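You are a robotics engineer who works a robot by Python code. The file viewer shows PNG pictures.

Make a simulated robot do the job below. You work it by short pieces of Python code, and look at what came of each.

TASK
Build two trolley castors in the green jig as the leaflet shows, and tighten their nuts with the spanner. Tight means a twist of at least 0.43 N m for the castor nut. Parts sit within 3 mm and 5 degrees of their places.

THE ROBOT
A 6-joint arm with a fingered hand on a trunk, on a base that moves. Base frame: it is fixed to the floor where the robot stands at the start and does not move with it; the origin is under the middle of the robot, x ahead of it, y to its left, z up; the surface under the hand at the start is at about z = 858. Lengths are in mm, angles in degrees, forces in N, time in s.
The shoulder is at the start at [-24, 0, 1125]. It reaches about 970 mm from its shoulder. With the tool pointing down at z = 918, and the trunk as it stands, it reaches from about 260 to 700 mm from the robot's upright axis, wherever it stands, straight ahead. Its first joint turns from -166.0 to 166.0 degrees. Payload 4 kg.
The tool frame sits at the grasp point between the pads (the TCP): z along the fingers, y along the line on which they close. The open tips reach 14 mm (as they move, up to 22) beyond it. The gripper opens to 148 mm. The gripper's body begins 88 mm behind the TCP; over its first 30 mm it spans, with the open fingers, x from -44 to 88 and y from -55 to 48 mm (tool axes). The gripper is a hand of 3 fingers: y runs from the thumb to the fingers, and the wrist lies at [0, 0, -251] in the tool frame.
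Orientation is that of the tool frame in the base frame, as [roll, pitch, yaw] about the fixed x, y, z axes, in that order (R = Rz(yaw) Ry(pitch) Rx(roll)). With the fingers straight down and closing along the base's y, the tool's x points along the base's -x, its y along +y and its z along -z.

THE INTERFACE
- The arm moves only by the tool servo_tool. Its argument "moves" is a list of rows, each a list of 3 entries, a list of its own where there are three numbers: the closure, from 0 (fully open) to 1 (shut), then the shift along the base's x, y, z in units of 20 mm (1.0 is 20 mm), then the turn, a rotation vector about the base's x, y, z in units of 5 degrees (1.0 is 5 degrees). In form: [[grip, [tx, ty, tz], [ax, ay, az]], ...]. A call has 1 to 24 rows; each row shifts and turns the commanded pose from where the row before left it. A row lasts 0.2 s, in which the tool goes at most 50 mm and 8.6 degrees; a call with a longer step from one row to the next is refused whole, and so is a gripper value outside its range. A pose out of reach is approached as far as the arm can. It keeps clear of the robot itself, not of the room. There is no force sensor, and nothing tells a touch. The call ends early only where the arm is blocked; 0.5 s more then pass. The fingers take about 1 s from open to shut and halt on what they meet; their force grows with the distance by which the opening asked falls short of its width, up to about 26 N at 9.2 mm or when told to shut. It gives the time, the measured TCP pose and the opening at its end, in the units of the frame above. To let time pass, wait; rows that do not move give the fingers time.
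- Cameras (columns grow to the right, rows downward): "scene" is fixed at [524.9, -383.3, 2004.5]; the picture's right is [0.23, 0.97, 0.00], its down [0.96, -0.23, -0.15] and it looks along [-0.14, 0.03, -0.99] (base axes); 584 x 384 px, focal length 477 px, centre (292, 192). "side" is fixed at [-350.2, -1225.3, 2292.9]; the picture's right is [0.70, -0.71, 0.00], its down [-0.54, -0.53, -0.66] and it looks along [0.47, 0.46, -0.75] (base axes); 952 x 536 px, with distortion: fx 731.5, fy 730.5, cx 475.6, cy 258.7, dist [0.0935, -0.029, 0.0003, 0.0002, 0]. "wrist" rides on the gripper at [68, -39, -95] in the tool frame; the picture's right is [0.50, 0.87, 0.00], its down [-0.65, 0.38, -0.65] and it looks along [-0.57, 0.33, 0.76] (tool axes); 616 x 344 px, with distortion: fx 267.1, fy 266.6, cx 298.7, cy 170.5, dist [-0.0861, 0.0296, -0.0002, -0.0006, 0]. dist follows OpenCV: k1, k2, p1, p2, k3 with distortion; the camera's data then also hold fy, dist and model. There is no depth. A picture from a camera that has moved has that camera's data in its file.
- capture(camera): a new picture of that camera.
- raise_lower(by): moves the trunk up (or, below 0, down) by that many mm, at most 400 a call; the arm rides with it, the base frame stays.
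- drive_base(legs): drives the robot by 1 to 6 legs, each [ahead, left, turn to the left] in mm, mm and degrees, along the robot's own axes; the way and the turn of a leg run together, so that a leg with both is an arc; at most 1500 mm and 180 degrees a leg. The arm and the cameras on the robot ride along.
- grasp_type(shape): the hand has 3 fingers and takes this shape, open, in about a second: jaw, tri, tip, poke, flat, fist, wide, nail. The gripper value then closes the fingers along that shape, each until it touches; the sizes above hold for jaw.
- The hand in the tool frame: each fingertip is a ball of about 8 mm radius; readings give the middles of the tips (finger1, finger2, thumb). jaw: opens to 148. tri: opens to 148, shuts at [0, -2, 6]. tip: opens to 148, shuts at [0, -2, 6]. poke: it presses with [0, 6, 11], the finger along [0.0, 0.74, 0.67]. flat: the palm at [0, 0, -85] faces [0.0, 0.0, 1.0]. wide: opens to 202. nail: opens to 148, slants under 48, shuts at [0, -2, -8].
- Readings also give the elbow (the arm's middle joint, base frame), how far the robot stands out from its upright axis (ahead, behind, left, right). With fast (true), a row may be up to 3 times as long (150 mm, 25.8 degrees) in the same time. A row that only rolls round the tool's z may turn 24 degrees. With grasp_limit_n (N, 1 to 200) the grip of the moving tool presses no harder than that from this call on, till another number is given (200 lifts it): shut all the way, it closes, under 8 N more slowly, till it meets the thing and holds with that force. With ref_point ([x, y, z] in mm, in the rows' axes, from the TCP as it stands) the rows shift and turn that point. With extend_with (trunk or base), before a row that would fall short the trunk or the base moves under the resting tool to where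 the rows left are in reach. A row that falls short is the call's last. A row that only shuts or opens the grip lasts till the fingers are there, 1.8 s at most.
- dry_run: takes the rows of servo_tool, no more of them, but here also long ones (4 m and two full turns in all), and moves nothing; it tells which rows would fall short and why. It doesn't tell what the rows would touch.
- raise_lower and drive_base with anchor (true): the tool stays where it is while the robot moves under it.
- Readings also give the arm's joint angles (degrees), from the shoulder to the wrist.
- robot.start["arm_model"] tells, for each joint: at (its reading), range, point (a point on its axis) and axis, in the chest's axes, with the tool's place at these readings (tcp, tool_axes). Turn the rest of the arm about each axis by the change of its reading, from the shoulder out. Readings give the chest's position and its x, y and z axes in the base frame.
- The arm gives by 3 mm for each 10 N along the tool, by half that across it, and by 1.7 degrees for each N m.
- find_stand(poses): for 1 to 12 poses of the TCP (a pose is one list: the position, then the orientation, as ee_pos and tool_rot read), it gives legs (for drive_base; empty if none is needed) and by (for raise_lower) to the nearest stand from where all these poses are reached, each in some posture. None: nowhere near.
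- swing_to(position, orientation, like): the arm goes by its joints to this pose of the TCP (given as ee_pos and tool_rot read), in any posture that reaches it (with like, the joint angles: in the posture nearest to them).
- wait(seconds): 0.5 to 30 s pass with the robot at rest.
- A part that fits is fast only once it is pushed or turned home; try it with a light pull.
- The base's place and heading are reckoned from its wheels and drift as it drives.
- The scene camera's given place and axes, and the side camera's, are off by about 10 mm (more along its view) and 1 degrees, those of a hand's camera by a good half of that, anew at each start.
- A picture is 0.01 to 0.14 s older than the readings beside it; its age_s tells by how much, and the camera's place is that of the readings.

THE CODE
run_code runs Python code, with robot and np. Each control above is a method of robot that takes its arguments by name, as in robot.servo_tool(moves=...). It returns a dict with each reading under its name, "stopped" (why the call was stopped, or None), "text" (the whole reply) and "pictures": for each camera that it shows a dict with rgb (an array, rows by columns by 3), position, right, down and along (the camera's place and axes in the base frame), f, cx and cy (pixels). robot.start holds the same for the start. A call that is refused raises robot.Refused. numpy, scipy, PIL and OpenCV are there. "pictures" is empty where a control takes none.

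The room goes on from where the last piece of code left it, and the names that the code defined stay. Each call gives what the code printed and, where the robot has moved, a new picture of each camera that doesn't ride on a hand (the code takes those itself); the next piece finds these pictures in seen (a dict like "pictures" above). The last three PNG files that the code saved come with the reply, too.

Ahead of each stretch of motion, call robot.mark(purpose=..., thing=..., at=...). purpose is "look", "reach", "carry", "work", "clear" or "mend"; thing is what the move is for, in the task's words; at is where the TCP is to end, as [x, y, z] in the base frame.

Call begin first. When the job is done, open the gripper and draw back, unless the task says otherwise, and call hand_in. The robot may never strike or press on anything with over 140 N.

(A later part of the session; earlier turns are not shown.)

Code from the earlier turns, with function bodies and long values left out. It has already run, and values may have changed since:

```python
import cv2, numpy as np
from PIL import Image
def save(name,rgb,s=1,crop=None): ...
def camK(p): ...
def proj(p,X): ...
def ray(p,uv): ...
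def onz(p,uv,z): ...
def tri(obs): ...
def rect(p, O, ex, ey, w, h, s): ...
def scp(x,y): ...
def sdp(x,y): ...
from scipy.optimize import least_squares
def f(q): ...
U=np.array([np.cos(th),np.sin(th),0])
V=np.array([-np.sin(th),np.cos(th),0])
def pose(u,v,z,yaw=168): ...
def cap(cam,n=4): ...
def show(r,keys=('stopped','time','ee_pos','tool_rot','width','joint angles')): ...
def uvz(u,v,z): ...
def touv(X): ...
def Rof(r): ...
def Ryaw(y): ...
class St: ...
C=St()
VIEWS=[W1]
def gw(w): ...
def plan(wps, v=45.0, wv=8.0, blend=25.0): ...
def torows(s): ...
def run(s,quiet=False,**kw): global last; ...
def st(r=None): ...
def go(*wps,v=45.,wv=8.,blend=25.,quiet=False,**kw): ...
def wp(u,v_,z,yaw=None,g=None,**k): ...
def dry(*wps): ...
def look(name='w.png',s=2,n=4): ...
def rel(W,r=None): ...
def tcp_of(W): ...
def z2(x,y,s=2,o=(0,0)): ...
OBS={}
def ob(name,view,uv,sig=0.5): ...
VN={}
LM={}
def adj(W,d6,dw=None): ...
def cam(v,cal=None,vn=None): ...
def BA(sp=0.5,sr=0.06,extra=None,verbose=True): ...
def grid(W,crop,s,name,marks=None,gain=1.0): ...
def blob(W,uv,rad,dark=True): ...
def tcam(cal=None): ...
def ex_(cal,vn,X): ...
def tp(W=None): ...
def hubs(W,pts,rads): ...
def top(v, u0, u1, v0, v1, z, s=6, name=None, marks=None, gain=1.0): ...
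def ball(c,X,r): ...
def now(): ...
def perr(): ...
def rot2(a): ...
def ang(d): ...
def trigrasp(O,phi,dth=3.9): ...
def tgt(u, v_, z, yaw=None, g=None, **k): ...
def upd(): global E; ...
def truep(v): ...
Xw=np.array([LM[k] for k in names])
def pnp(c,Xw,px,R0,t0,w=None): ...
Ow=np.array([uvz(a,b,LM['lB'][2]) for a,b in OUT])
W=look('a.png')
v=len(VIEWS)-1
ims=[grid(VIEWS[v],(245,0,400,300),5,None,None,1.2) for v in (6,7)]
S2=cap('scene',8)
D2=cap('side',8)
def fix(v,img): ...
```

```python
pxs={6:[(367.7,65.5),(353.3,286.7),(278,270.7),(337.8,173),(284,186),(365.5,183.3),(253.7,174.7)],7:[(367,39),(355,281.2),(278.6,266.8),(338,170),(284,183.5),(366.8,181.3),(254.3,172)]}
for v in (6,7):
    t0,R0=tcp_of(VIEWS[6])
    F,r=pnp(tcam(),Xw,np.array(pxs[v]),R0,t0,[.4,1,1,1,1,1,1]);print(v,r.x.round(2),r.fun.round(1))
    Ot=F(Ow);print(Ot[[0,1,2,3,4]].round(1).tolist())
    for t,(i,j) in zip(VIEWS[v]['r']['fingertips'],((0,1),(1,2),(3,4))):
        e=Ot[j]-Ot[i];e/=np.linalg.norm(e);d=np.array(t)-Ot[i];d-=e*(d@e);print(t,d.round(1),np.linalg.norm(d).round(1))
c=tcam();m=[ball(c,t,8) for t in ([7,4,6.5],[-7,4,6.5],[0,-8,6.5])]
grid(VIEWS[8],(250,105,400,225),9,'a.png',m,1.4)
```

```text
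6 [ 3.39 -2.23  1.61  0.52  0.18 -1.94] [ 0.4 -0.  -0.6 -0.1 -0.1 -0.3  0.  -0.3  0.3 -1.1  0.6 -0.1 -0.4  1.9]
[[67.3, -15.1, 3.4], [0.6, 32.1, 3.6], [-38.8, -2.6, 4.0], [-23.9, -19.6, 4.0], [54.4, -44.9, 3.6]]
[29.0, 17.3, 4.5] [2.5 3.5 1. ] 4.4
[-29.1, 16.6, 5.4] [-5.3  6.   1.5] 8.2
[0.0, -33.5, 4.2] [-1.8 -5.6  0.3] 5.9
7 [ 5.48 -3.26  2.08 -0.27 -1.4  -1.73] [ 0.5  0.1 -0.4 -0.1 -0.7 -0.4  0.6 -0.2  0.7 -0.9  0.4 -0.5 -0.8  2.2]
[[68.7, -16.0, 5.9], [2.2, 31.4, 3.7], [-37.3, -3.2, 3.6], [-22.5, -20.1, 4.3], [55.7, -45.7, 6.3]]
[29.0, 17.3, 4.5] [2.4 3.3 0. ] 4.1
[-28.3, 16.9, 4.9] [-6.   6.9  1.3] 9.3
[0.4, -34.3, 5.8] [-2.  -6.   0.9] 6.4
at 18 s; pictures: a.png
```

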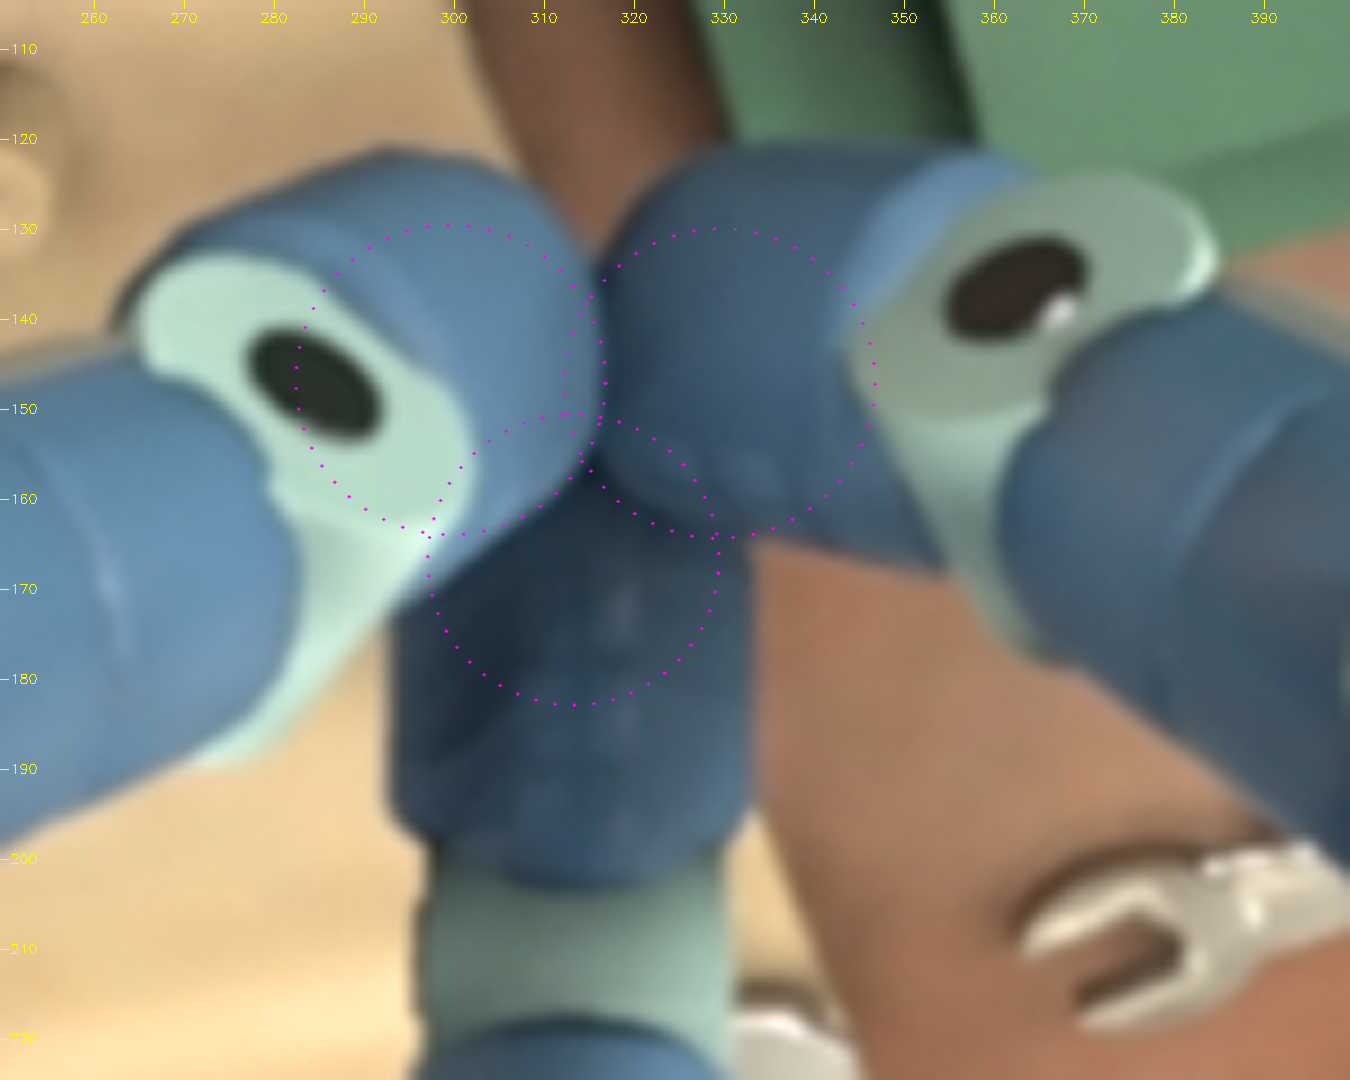

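```python
from scipy.ndimage import map_coordinates,gaussian_filter1d
def chan(W,ch):
    a=W['rgb'].astype(np.float32)
    if ch=='g':return a.mean(2)
    if ch=='y':return (a[...,0]+a[...,1])/2-a[...,2]
    if ch=='b':return a[...,2]-a[...,0]
    if ch=='r':return a[...,0]-a[...,1]
    return a@np.array(ch,np.float32)
def fitc(W,X,r,pol=1,ch='g',tol=2.,arc=(0,360),fixr=False,n=72,R=None,it=3,minf=.3):
    # circle in the horizontal plane through X (or plane R); pol=+1: brighter outside
    g=chan(W,ch);X=np.array(X,float);ex,ey=(U,V) if R is None else (R[0],R[1])
    arcs=[arc] if np.ndim(arc)==1 else arc
    t=np.radians(np.concatenate([np.arange(a,b,360/n) for a,b in arcs]));d=np.c_[np.cos(t),np.sin(t)];D=d[:,:1]*ex+d[:,1:]*ey
    for k in range(it):
        rr=r+np.arange(-tol,tol+1e-6,tol/20)
        q=proj(W,X+rr[None,:,None]*D[:,None,:])
        pr=map_coordinates(g,[q[...,1],q[...,0]],order=3,mode='nearest')
        gr=gaussian_filter1d(pr,1.5,axis=1,order=1);gr=gr*pol if pol else np.abs(gr)
        i=gr[:,2:-2].argmax(1)+2;ar=np.arange(len(i));m=gr[ar,i];den=gr[ar,i-1]-2*m+gr[ar,i+1]
        off=np.where(den<0,.5*(gr[ar,i-1]-gr[ar,i+1])/np.where(den<0,den,1),0).clip(-1,1)
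        rho=rr[i]+off*tol/20
        ins=(q[:,20,0]>1)&(q[:,20,0]<g.shape[1]-2)&(q[:,20,1]>1)&(q[:,20,1]<g.shape[0]-2)
        ok=ins&(m>minf*np.median(m[ins]))&(i>2)&(i<38)
        pts=d[ok]*rho[ok,None]
        f=lambda x:np.linalg.norm(pts-x[:2],axis=1)-(r if fixr else x[2])
        s=least_squares(f,[0,0,r],loss='cauchy',f_scale=.15)
        X=X+s.x[0]*ex+s.x[1]*ey
        if not fixr:r=s.x[2]
        tol=max(tol*.7,.8)
    return X,r,float(np.median(np.abs(s.fun))),int(ok.sum())
def circ(W,X,r,R=None):
    ex,ey=(U,V) if R is None else (R[0],R[1]);t=np.linspace(0,2*np.pi,40,endpoint=False)[:,None]
    return proj(W,X+r*(np.cos(t)*ex+np.sin(t)*ey))
for k in ['h1','h2','h3','h4','h5','h6']:
    for v in ['S','D',0,8]:
        if v==0 and k in('h1','h2'):continue
        if v==8 and k not in('h2','h3'):continue
        X,r_,e,n=fitc(cam(v),LM[k],7,1,tol=3.5 if v in('S','D') else 2.5)
        print(k,v,touv(X).round(2),round(r_,2),round(e,2),n);ob(k,v,proj(cam(v),X),.2)
ob('spr',8,z2(1059,347));ob('lfL',8,(357.5,246));ob('tr6',8,(355.5,268.5));ob('faw1',8,(411,267.5));ob('fan1',8,(411.6,290.6));ob('fas1',8,(403.2,292));ob('whR',8,z2(120,385),1.5)
BA(extra=ex_,verbose=False,sp=.8,sr=.08)
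for k in ['h1','h2','h3','h4','h5','h6','spr','whR']:print(k,touv(LM[k]).round(1),{v:round(float(np.linalg.norm(proj(cam(v),LM[k])-o[0])),1) for v,o in OBS[k].items()})
print({v:VN[v].round(2) for v in VN})
```

```text
h1 S [ 456.08 -290.57  870.65] 7.37 0.18 72
h1 D [ 455.75 -291.09  870.65] 7.22 0.12 72
h2 S [ 527.71 -334.18  871.12] 7.29 0.09 72
h2 D [ 527.29 -335.08  871.12] 7.1 0.09 72
h2 8 [ 527.01 -334.77  871.12] 7.26 0.03 72
h3 S [ 527.99 -306.23  870.88] 7.27 0.14 72
h3 D [ 527.44 -307.04  870.88] 7.09 0.12 72
h3 0 [ 528.3  -306.96  870.88] 7.14 0.05 72
h3 8 [ 527.2  -306.95  870.88] 7.27 0.05 72
h4 S [ 455.72 -141.08  870.25] 7.33 0.09 72
h4 D [ 455.37 -141.32  870.25] 6.91 0.13 72
h4 0 [ 456.32 -141.52  870.25] 6.96 0.07 72
h5 S [ 527.41 -184.65  869.14] 7.27 0.1 72
h5 D [ 527.81 -183.9   869.14] 7.03 0.13 72
h5 0 [ 528.3  -184.9   869.14] 6.94 0.04 72
h6 S [ 527.41 -156.52  869.81] 7.28 0.11 72
h6 D [ 527.37 -156.66  869.81] 6.75 0.16 72
h6 0 [ 528.18 -157.2   869.81] 6.91 0.08 72
he [-7.01 -0.25  0.76 -0.33 -0.06 -0.91] sd [0.51 1.18 1.73 0.14 0.16 0.1 ] rms 0.47
h1 [ 456.3 -290.8  871.1] {'S': 0.0, 'D': 0.0}
h2 [ 527.8 -334.4  871.4] {'S': 0.0, 'D': 0.1, 0: 0.4, 8: 0.0}
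h3 [ 528.1 -306.5  871. ] {'S': 0.0, 'D': 0.0, 0: 0.1, 8: 0.0}
h4 [ 456.1 -141.5  871.1] {'S': 0.1, 'D': 0.1, 0: 0.1}
h5 [ 528.  -184.9  870.6] {'S': 0.2, 'D': 0.1, 0: 0.1, 'W0': 1.0}
h6 [ 527.8 -157.2  870.8] {'S': 0.1, 'D': 0.1, 0: 0.1, 'W0': 0.3}
spr [ 665.  -229.   859.2] {'S': 0.3, 'D': 0.6, 0: 0.6, 1: 0.1, 8: 0.2}
whR [ 519.  -622.9  896.7] {'S': 0.7, 'D': 0.1, 8: 2.0}
{0: array([-0.81,  0.14,  0.26, -0.02,  0.06, -0.  ]), 1: array([ 0.27, -0.33, -0.6 ,  0.01, -0.  , -0.02]), 2: array([ 0.16, -0.24, -0.32, -0.01,  0.03, -0.02]), 3: array([-0.13, -0.54,  0.95,  0.01, -0.01, -0.04]), 4: array([-0.37,  1.09, -0.59, -0.01, -0.  ,  0.02]), 8: array([ 0.81,  0.09, -0.04, -0.01, -0.06,  0.09])}
at 18 s; pictures: none, as the robot has not moved
```

```python
E=np.array([0.8,2.2,-2.4])
robot.mark(purpose='mend',thing='fork plate (right): pick up again by its long stud',at=list(uvz(737,-460.5,907)))
go(tgt(640,-435,975,105,gw(30),b=60),tgt(737,-460.5,975,95,gw(30),b=25),tgt(737,-460.5,950,v=25))
W=look(None);print(tp())
grid(W,(200,0,430,260),5,'w.png',[proj(tcam(),np.c_[np.zeros(9),np.zeros(9),np.arange(9)*10.])])
```

```text
t19.6 uvz [ 739.  -461.5  951.8] err [ 2.8  1.2 -0.6] yaw 95.0 rerr [0.19 0.06 0.2 ] w 29.7 g0.797 J [22.1, 50.8, 0.0, 53.5, 3.2, 68.8, -40.2] tips [[20.1, 10.7, 5.7], [-19.0, 11.3, 5.9], [0.2, -23.3, 5.6]]
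view 9
[ 739.70034059 -460.13098764  951.12712521]
at 20 s; pictures: scene, side, w.png
```

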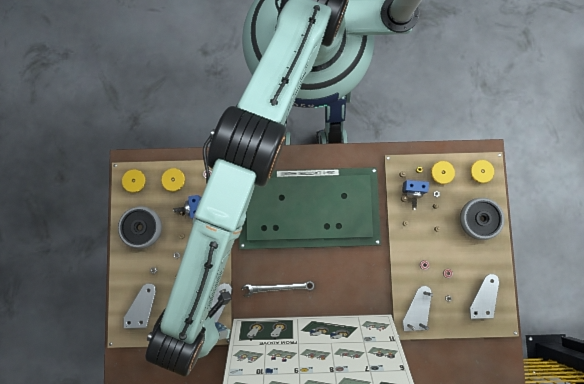

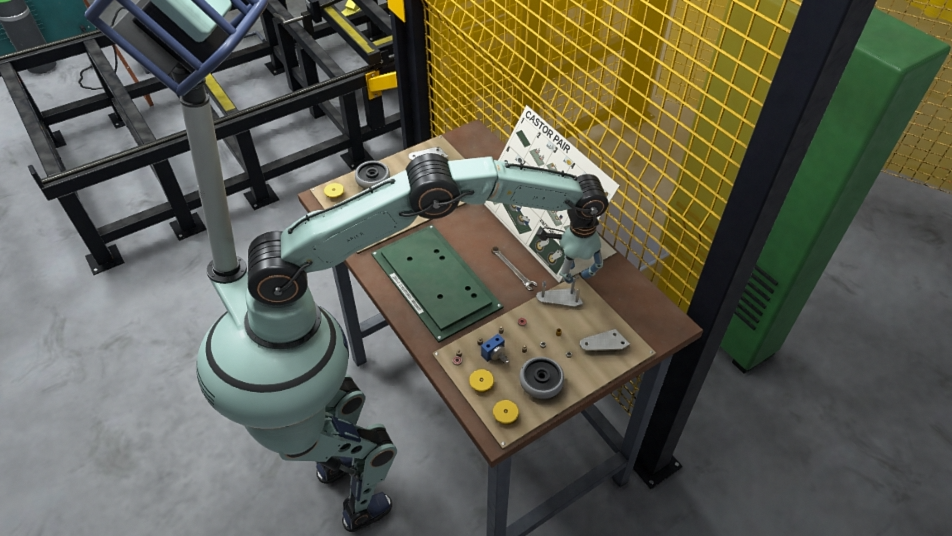

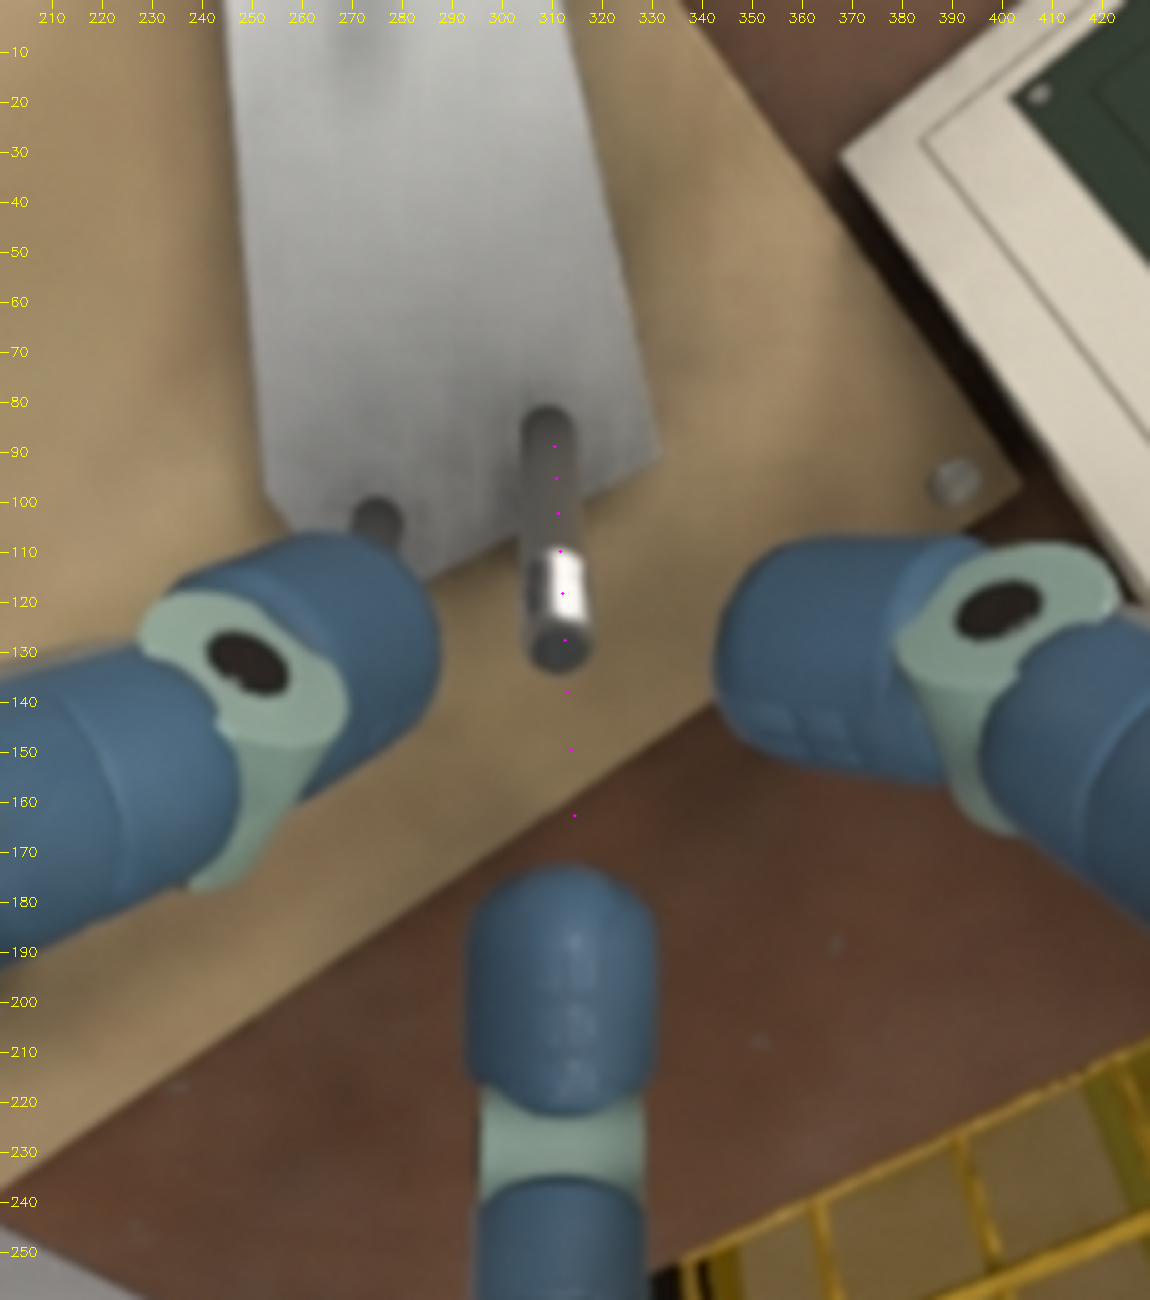

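```python
c=cam(9);Xs=(onz(c,(311.2,129),926.3)+onz(c,(309,85.5),868.8))/2;d=touv(Xs)-tp();print(touv(Xs),d)
cu=touv(C.p)
go(wp(cu[0]+d[0],cu[1]+d[1],cu[2]-20,v=20,b=5),wp(cu[0]+d[0],cu[1]+d[1],907+1.5,v=20))
go(dict(g=1.0),grasp_limit_n=200)
Wa=look(None)
cu=touv(C.p)
go(wp(cu[0],cu[1],cu[2]+16,v=6))
Wb=look(None)
Image.fromarray(np.hstack([grid(W,(230,0,400,260),5,None,None,1.2) for W in(Wa,Wb)])).save('a.png')
```

```text
[ 737.58872027 -459.31028606  897.55      ] [ -2.11162032   0.82070158 -53.57712521]
t20.7 uvz [ 734.3 -462.9  906.8] err [ 0.3 -1.  -1.7] yaw 95.0 rerr [ 0.12 -0.07  0.3 ] w 29.7 g0.797 J [22.1, 53.0, 0.0, 56.8, 3.4, 63.2, -40.6] tips [[20.1, 10.7, 5.7], [-19.0, 11.3, 5.9], [0.2, -23.3, 5.6]]
t22.2 uvz [ 734.2 -462.9  906.5] err [ 0.2 -1.  -2. ] yaw 95.0 rerr [ 0.12 -0.07  0.3 ] w 2.1 g1.000 J [22.1, 52.9, 0.0, 56.9, 3.4, 63.2, -40.6] tips [[8.0, 3.7, 6.1], [-9.1, 3.2, 6.1], [0.2, -7.0, 4.2]]
view 10
t23.3 uvz [ 736.1 -461.7  922.8] err [ 2.1  0.2 -1.7] yaw 95.0 rerr [ 0.12 -0.07  0.3 ] w 0.3 g1.000 J [22.1, 51.7, 0.0, 56.4, 3.3, 64.8, -40.5] tips [[6.5, 2.2, 7.1], [-5.0, 3.7, 6.2], [-0.4, -1.8, 4.4]]
view 11
at 23 s; pictures: scene, side, a.png
```

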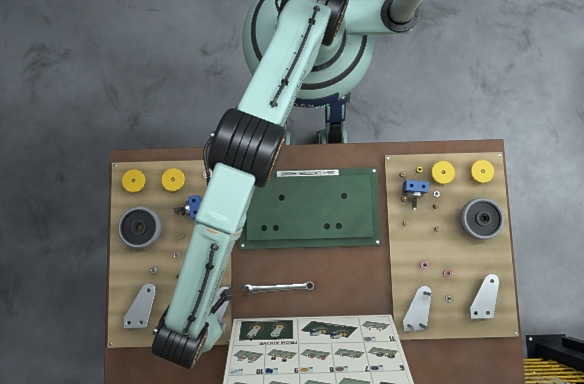

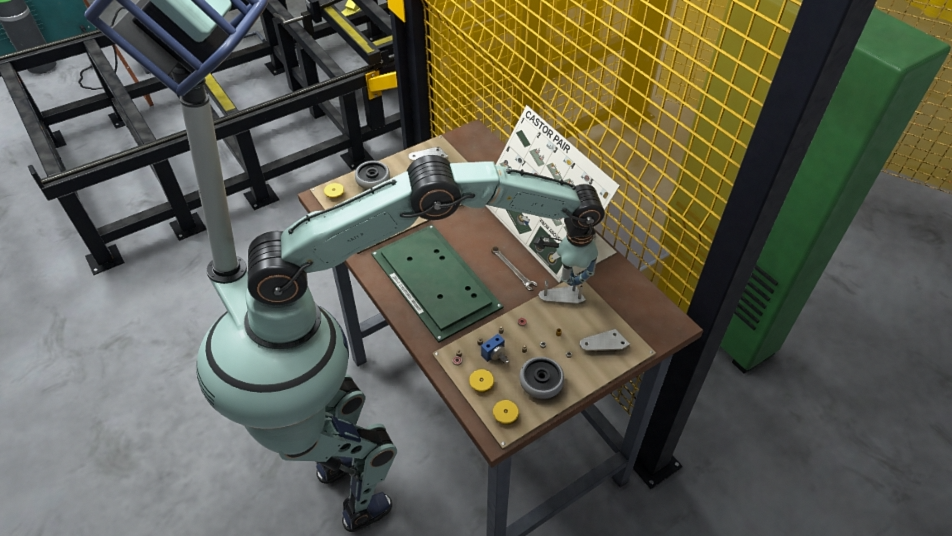

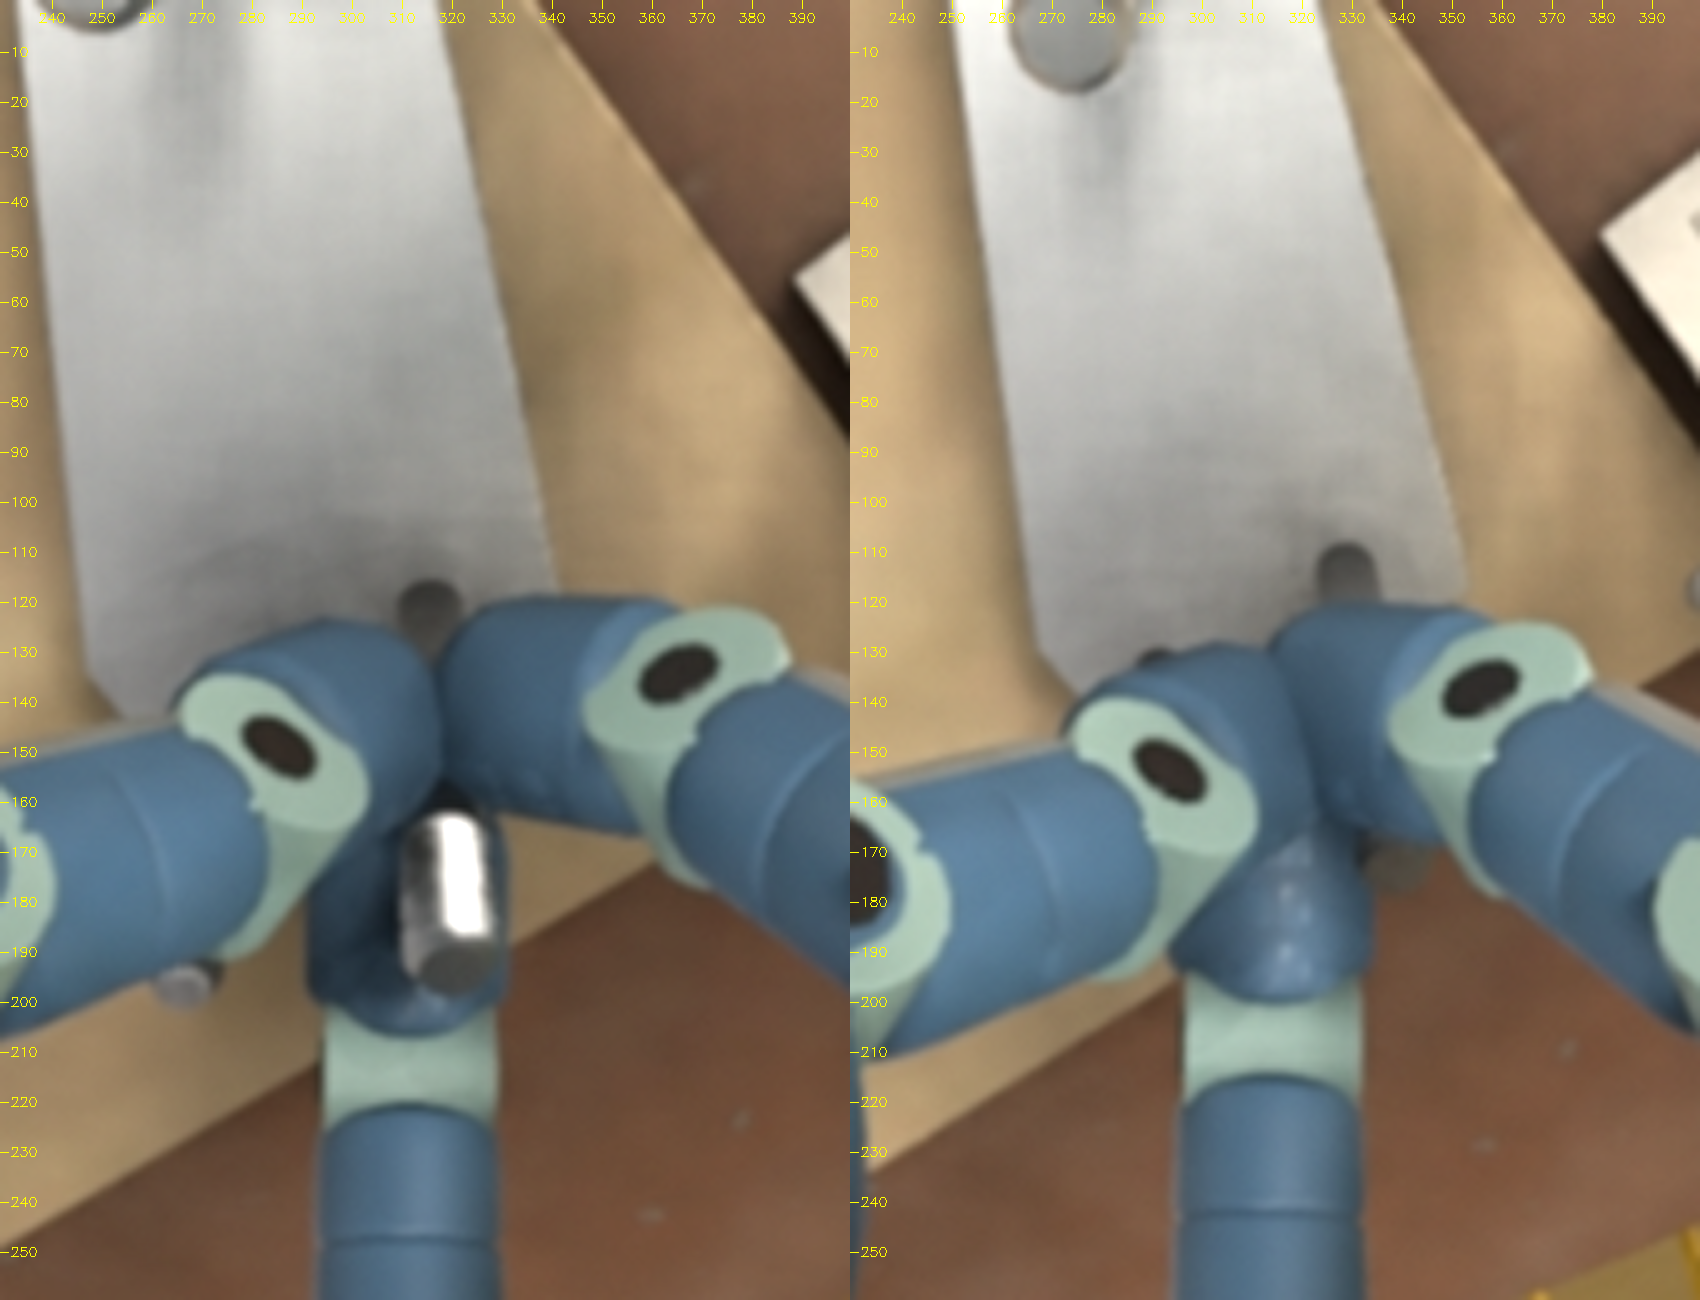

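```python
robot.mark(purpose='mend',thing='fork plate (right): change to nail shape for its edges',at=list(uvz(722,-462,968)))
cu=touv(C.p)
go(wp(cu[0],cu[1],cu[2]+22,g=gw(14),v=12,b=8),wp(720,-464,972,106,gw(40),v=25))
last=robot.grasp_type(shape='nail');C.g=0.;st()
W=look('a.png')
go(dict(g=gw(74)))
W=look('b.png')
```

```text
t24.7 uvz [ 721.2 -463.2  971.3] err [ 1.2  0.8 -0.7] yaw 106.0 rerr [ 0.23 -0.22  0.1 ] w 40.1 g0.730 J [23.0, 46.0, 0.0, 59.6, 3.5, 67.2, -52.0] tips [[24.8, 14.1, 5.8], [-24.0, 14.3, 6.3], [-0.5, -27.9, 6.1]]
t25.6 uvz [ 721.6 -463.1  971.6] err [ 1.6  0.9 -0.4] yaw 106.0 rerr [ 0.23 -0.22  0.1 ] w 138.4 g0.000 J [22.9, 46.1, 0.0, 59.3, 3.4, 67.4, -51.9] tips [[68.5, 39.5, 5.7], [-69.3, 39.7, 6.0], [-0.1, -81.2, 6.2]]
view 12
t27.9 uvz [ 721.6 -463.1  971.7] err [ 1.6  0.9 -0.3] yaw 106.0 rerr [ 0.23 -0.22  0.1 ] w 71.3 g0.500 J [22.9, 46.1, 0.0, 59.3, 3.4, 67.4, -51.9] tips [[34.5, 20.0, 4.6], [-34.5, 20.1, 6.0], [-0.2, -42.6, 5.5]]
view 13
at 28 s; pictures: scene, side, a.png, b.png
```

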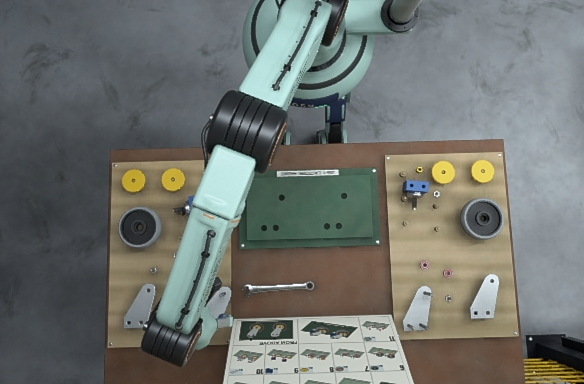

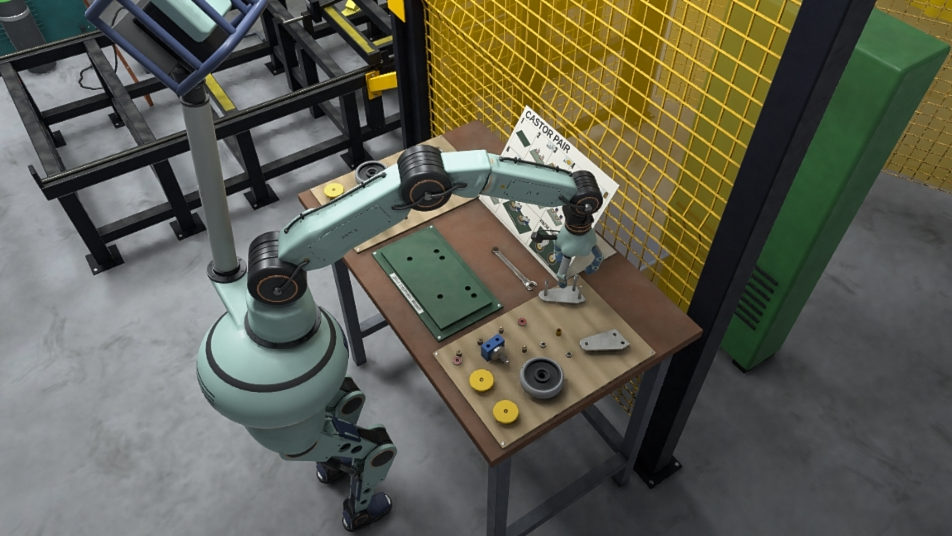

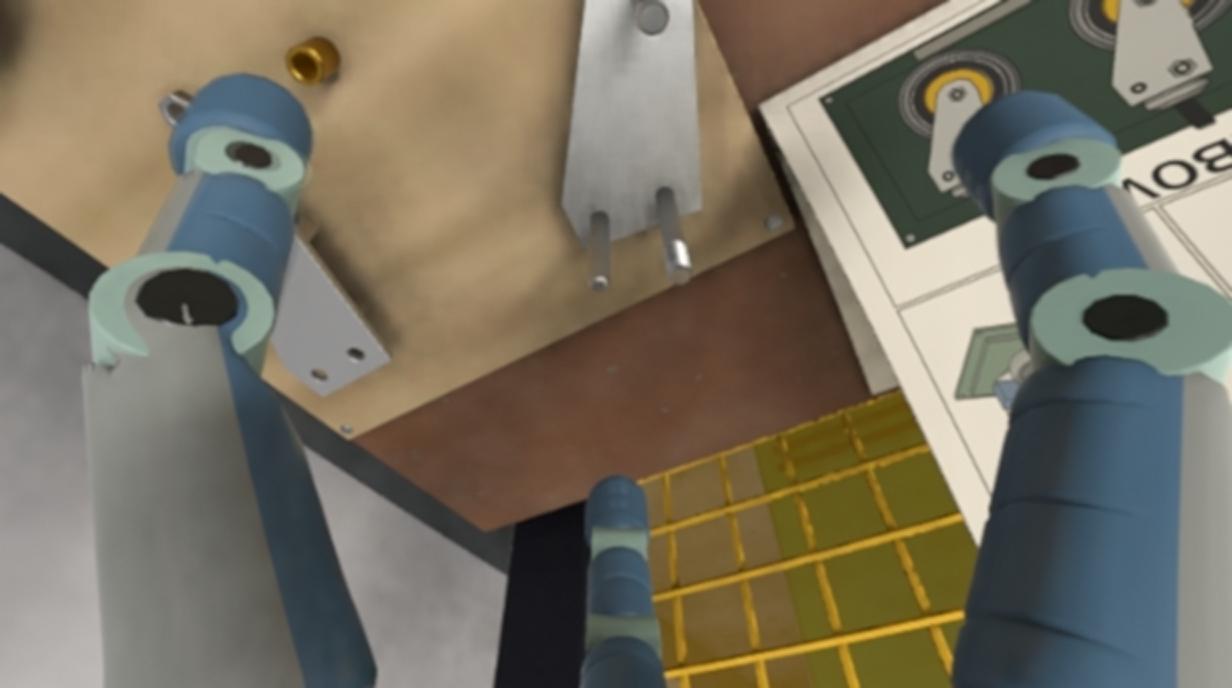

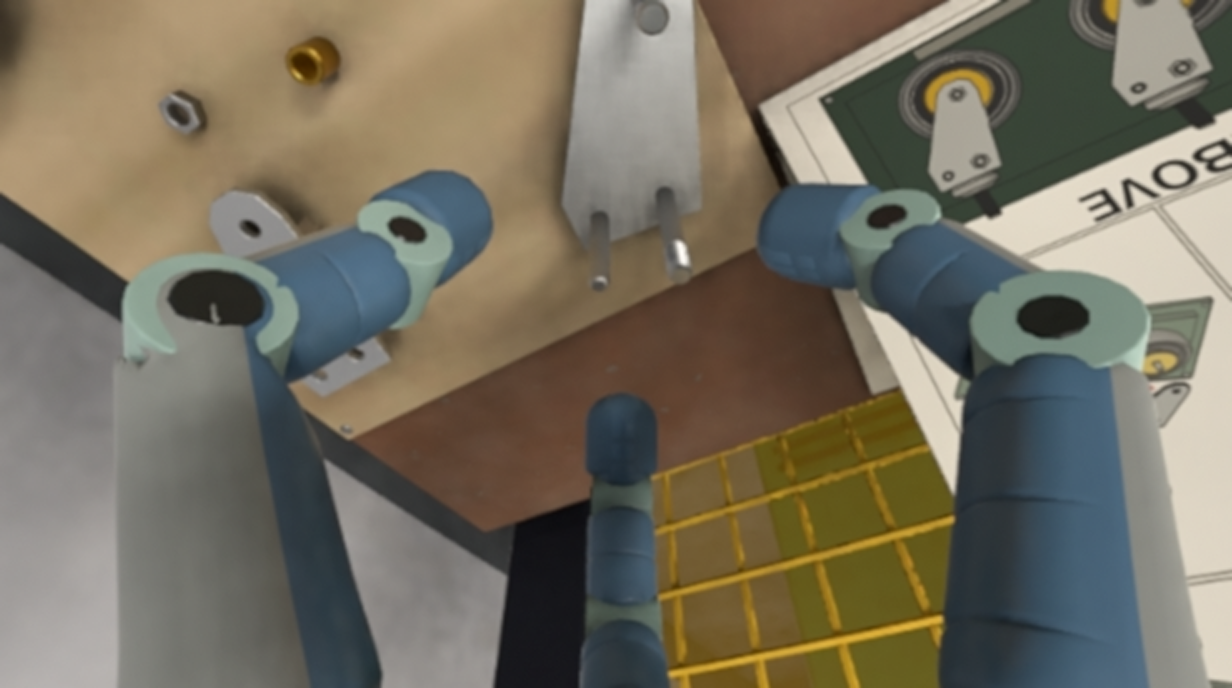

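```python
v=13
for k,p_ in dict(tr6=z2(774,222),tr3=z2(346,430),cpR=z2(250,229),nR2=z2(180,112),spR=z2(307,64),lfL=z2(758,104),fa1=z2(820,97),fa4=z2(906,248),faw1=z2(957,93),fan1=z2(981,161),fas1=z2(949,176)).items(): ob(k,v,p_)
ob('cpRl',12,z2(356,353));ob('cpRs',12,z2(319,374));ob('tr3',12,z2(346,430));ob('tr6',12,z2(774,222));ob('spR',12,z2(307,64))
BA(extra=ex_,verbose=False,sp=.8,sr=.08);print(VN[13].round(2))
# plate model, origin at the axle, jig axes
PM=np.array([(3.4,15.7),(82.5,-3.6),(82.5,-56),(60,-56),(-10.7,-12.6),(-15.7,-3.7),(-15.7,7.8),(-7.6,15.2)]);PS=np.array([(0,0),(72,-16),(72,-44)],float)
def place(M,A,a): return M@rot2(a).T+A
c=cam(13)
L_=touv(onz(c,z2(666,196),868.8))[:2];S_=touv(onz(c,z2(600,221),868.8))[:2];A_=touv(onz(c,z2(652,16),925))[:2];L2=touv(onz(c,z2(681,274),926))[:2]
print(A_,L_,L2,S_,np.linalg.norm(L_-A_))
a_=ang((L_+S_)/2-A_)-ang([72,-30]);A_=(A_+L_+S_)/3-rot2(a_)@PS.mean(0);print(A_,a_)
top(13,650,780,-510,-400,868.8,8,'a.png',[place(PM,A_,a_)]+[np.r_[q,4] for q in place(PS,A_,a_)])
x,tt=trigrasp(place(PM,A_,a_),a_-20,3.0);print(x,tt)
```

```text
he [-6.95  0.13  1.81 -0.34 -0.08 -0.94] sd [0.51 1.16 1.69 0.13 0.16 0.1 ] rms 0.49
[-0.57 -0.72  0.21 -0.04  0.02 -0.04]
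[ 678.51057362 -429.21053009] [ 748.06152571 -455.38065889] [ 746.53901588 -455.27064386] [ 743.96516682 -483.61862673] 74.31157768482845
[ 678.86088143 -429.41961174] -8.211051863977545
[ 732.97960534 -459.54174557   34.72840369] [array([ 731.89545535, -424.83026849]), array([ 763.5827013 , -475.95858268]), array([ 700.91067641, -479.4167611 ])]
at 28 s; pictures: a.png
```

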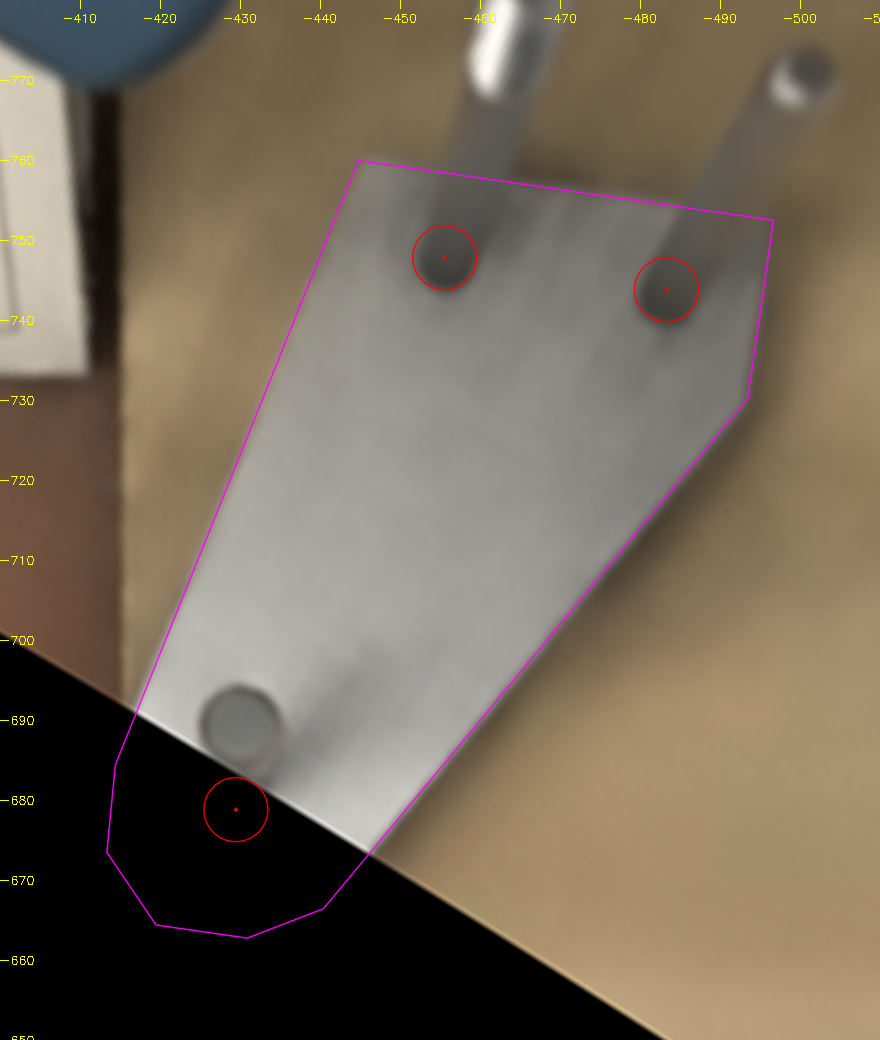

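```python
def upd(quiet=False):
    global E
    e1,er=perr();e2_=touv(np.array(last['ee_pos'])-C.p);E=(e1+e2_)/2
    if not quiet:print('true',(touv(C.p)+E).round(2),'E',E.round(2),'cam-ee',(e1-e2_).round(1),'rot',er.round(2))
    return E
phi=a_-15;x,tt=trigrasp(place(PM,A_,a_),phi,3.0);Pg=x[:2]+rot2(phi)[:,0]*1.5;print(Pg,x)
upd()
robot.mark(purpose='mend',thing='fork plate (right): grip by its edges',at=list(uvz(Pg[0],Pg[1],871)))
go(tgt(Pg[0],Pg[1],948,phi+138.25,b=10,v=25),tgt(Pg[0],Pg[1],885,v=25));upd()
go(tgt(Pg[0],Pg[1],868.5,v=7))
go(dict(g=gw(49)));Wa=look(None)
cu=touv(C.p);go(wp(cu[0],cu[1],cu[2]+9,v=4));Wb=look(None)
last=robot.wait(seconds=1.0);st();Wc=look(None)
Image.fromarray(np.hstack([grid(W,(235,0,400,300),4,None,None,1.2) for W in(Wa,Wb,Wc)])).save('a.png')
```

```text
[ 733.69424473 -458.41487349] [ 732.31565573 -457.8236947    34.71958074]
true [ 722.11 -462.15  971.63] E [ 2.11  1.85 -0.37] cam-ee [ 0.9  2.  -0.1] rot [ 0.31 -0.24  0.03]
t29.2 uvz [ 735.4 -460.9  885.2] err [ 3.8 -0.6 -0.2] yaw 115.0 rerr [ 0.2  -0.1  -0.04] w 72.1 g0.500 J [22.0, 54.3, 0.0, 57.8, 3.5, 60.9, -60.4] tips [[39.7, 21.7, 5.6], [-38.9, 22.1, 6.3], [-0.3, -43.8, 6.0]]
true [ 735.24 -460.63  884.85] E [ 3.66 -0.37 -0.52] cam-ee [-0.3  0.5 -0.7] rot [ 0.23 -0.03  0.01]
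t30.3 uvz [ 731.4 -460.2  873. ] err [ 1.4 -2.1  4. ] yaw 115.0 rerr [-0.12 -0.34 -0.04] w 71.8 g0.500 J [21.8, 54.7, 0.0, 59.3, 3.3, 58.6, -60.2] tips [[39.7, 21.7, 5.6], [-39.3, 21.8, 5.1], [-0.1, -46.0, 5.5]]
t31.0 uvz [ 731.1 -458.8  870.5] err [ 1.  -0.8  1.5] yaw 115.0 rerr [-0.02 -0.14 -0.04] w 60.0 g0.669 J [21.8, 55.0, 0.0, 59.0, 3.3, 58.9, -60.2] tips [[28.5, 17.1, -1.1], [-29.1, 17.2, -2.0], [-0.7, -33.4, -1.2]]
view 14
t32.1 uvz [ 730.9 -458.3  878. ] err [ 0.9 -0.2 -0. ] yaw 115.0 rerr [ 0.    0.   -0.04] w 46.9 g0.669 J [21.8, 54.2, 0.0, 59.5, 3.3, 59.4, -60.2] tips [[27.0, 15.0, -7.1], [-27.0, 15.1, -7.9], [-0.2, -33.2, -6.3]]
view 15
t33.1 uvz [ 731.  -458.4  878. ] err [ 0.9 -0.3 -0. ] yaw 115.0 rerr [ 0.    0.   -0.04] w 48.8 g0.669 J [21.8, 54.2, 0.0, 59.5, 3.3, 59.3, -60.2] tips [[28.0, 16.1, -7.6], [-27.9, 16.5, -8.2], [-0.3, -32.2, -8.1]]
view 16
at 33 s; pictures: scene, side, a.png
```

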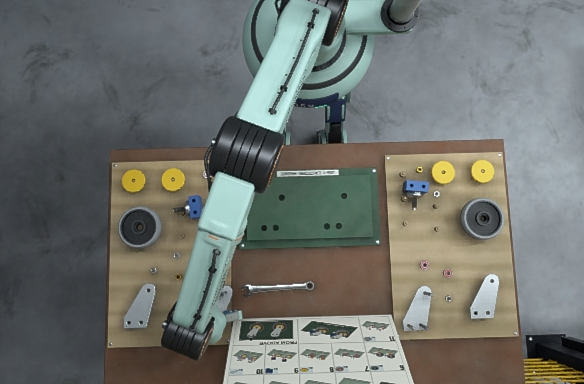

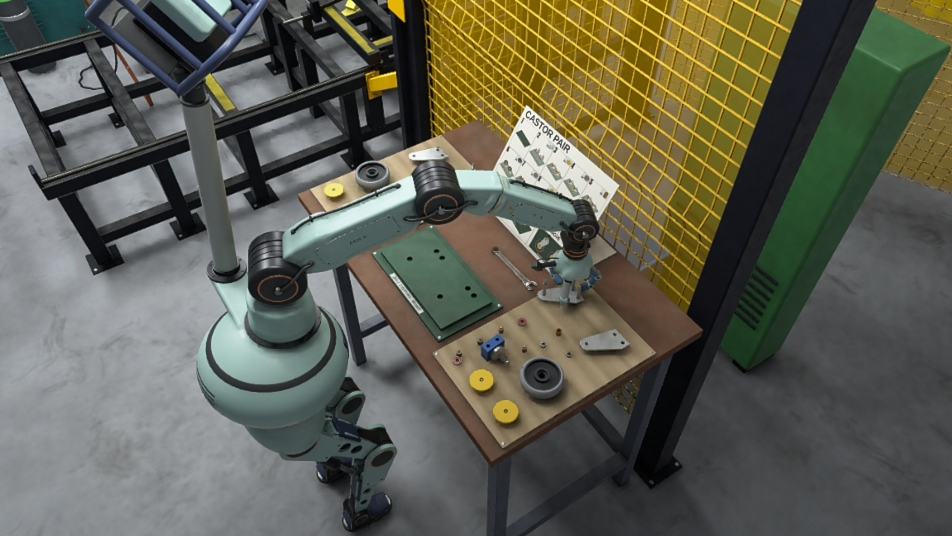

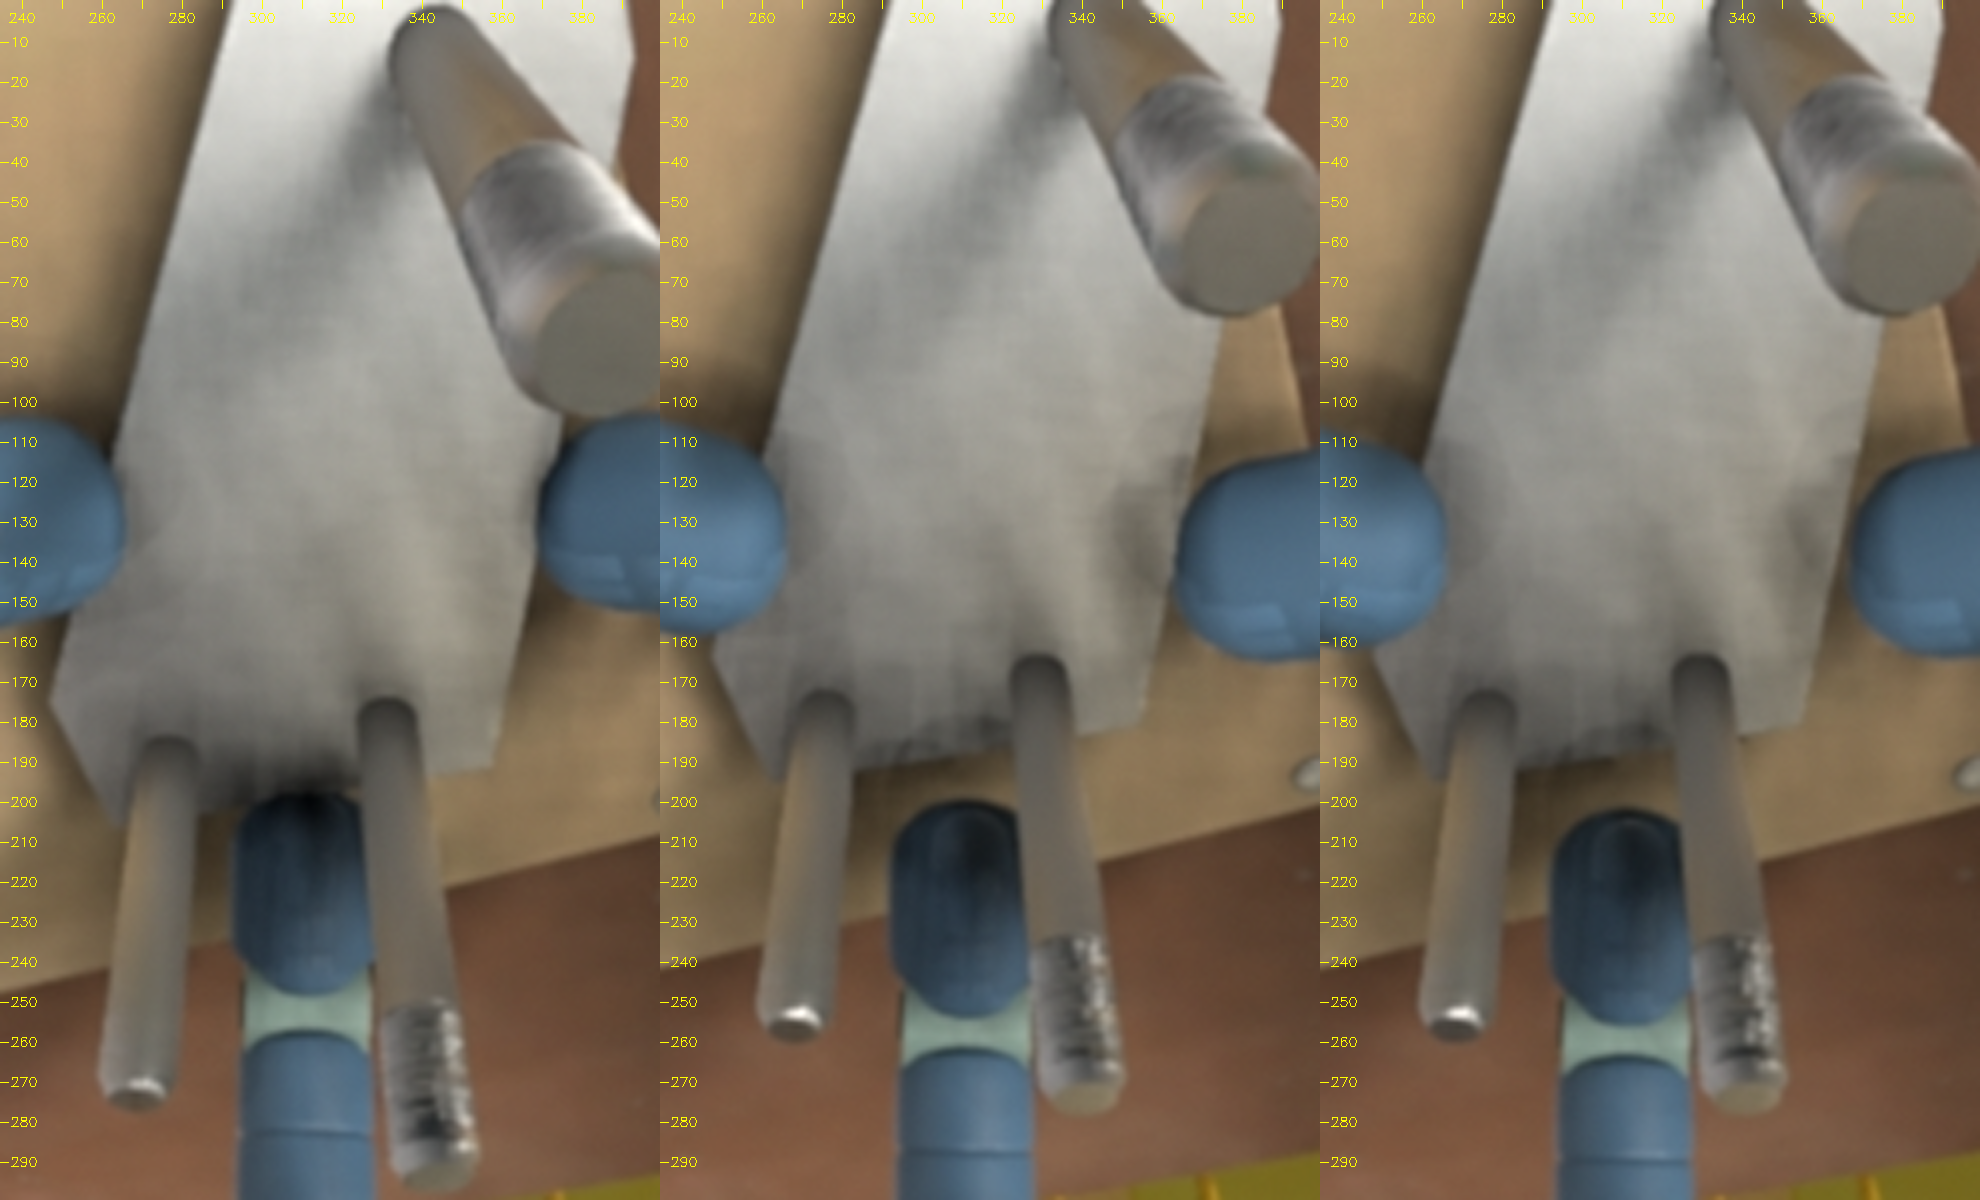

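```python
W=VIEWS[16];c=tcam()
grid(W,(130,60,520,320),4,'a.png',[ball(c,t,8) for t in last['fingertips']],1.3)
D=cap('side',8);m=[ball(cam('D'),np.array(last['ee_pos'])+Rof(last).apply(t),8) for t in last['fingertips']]
grid(D,(540,255,610,320),14,'b.png',m,1.3)
```

```text
at 33 s; pictures: a.png, b.png
```

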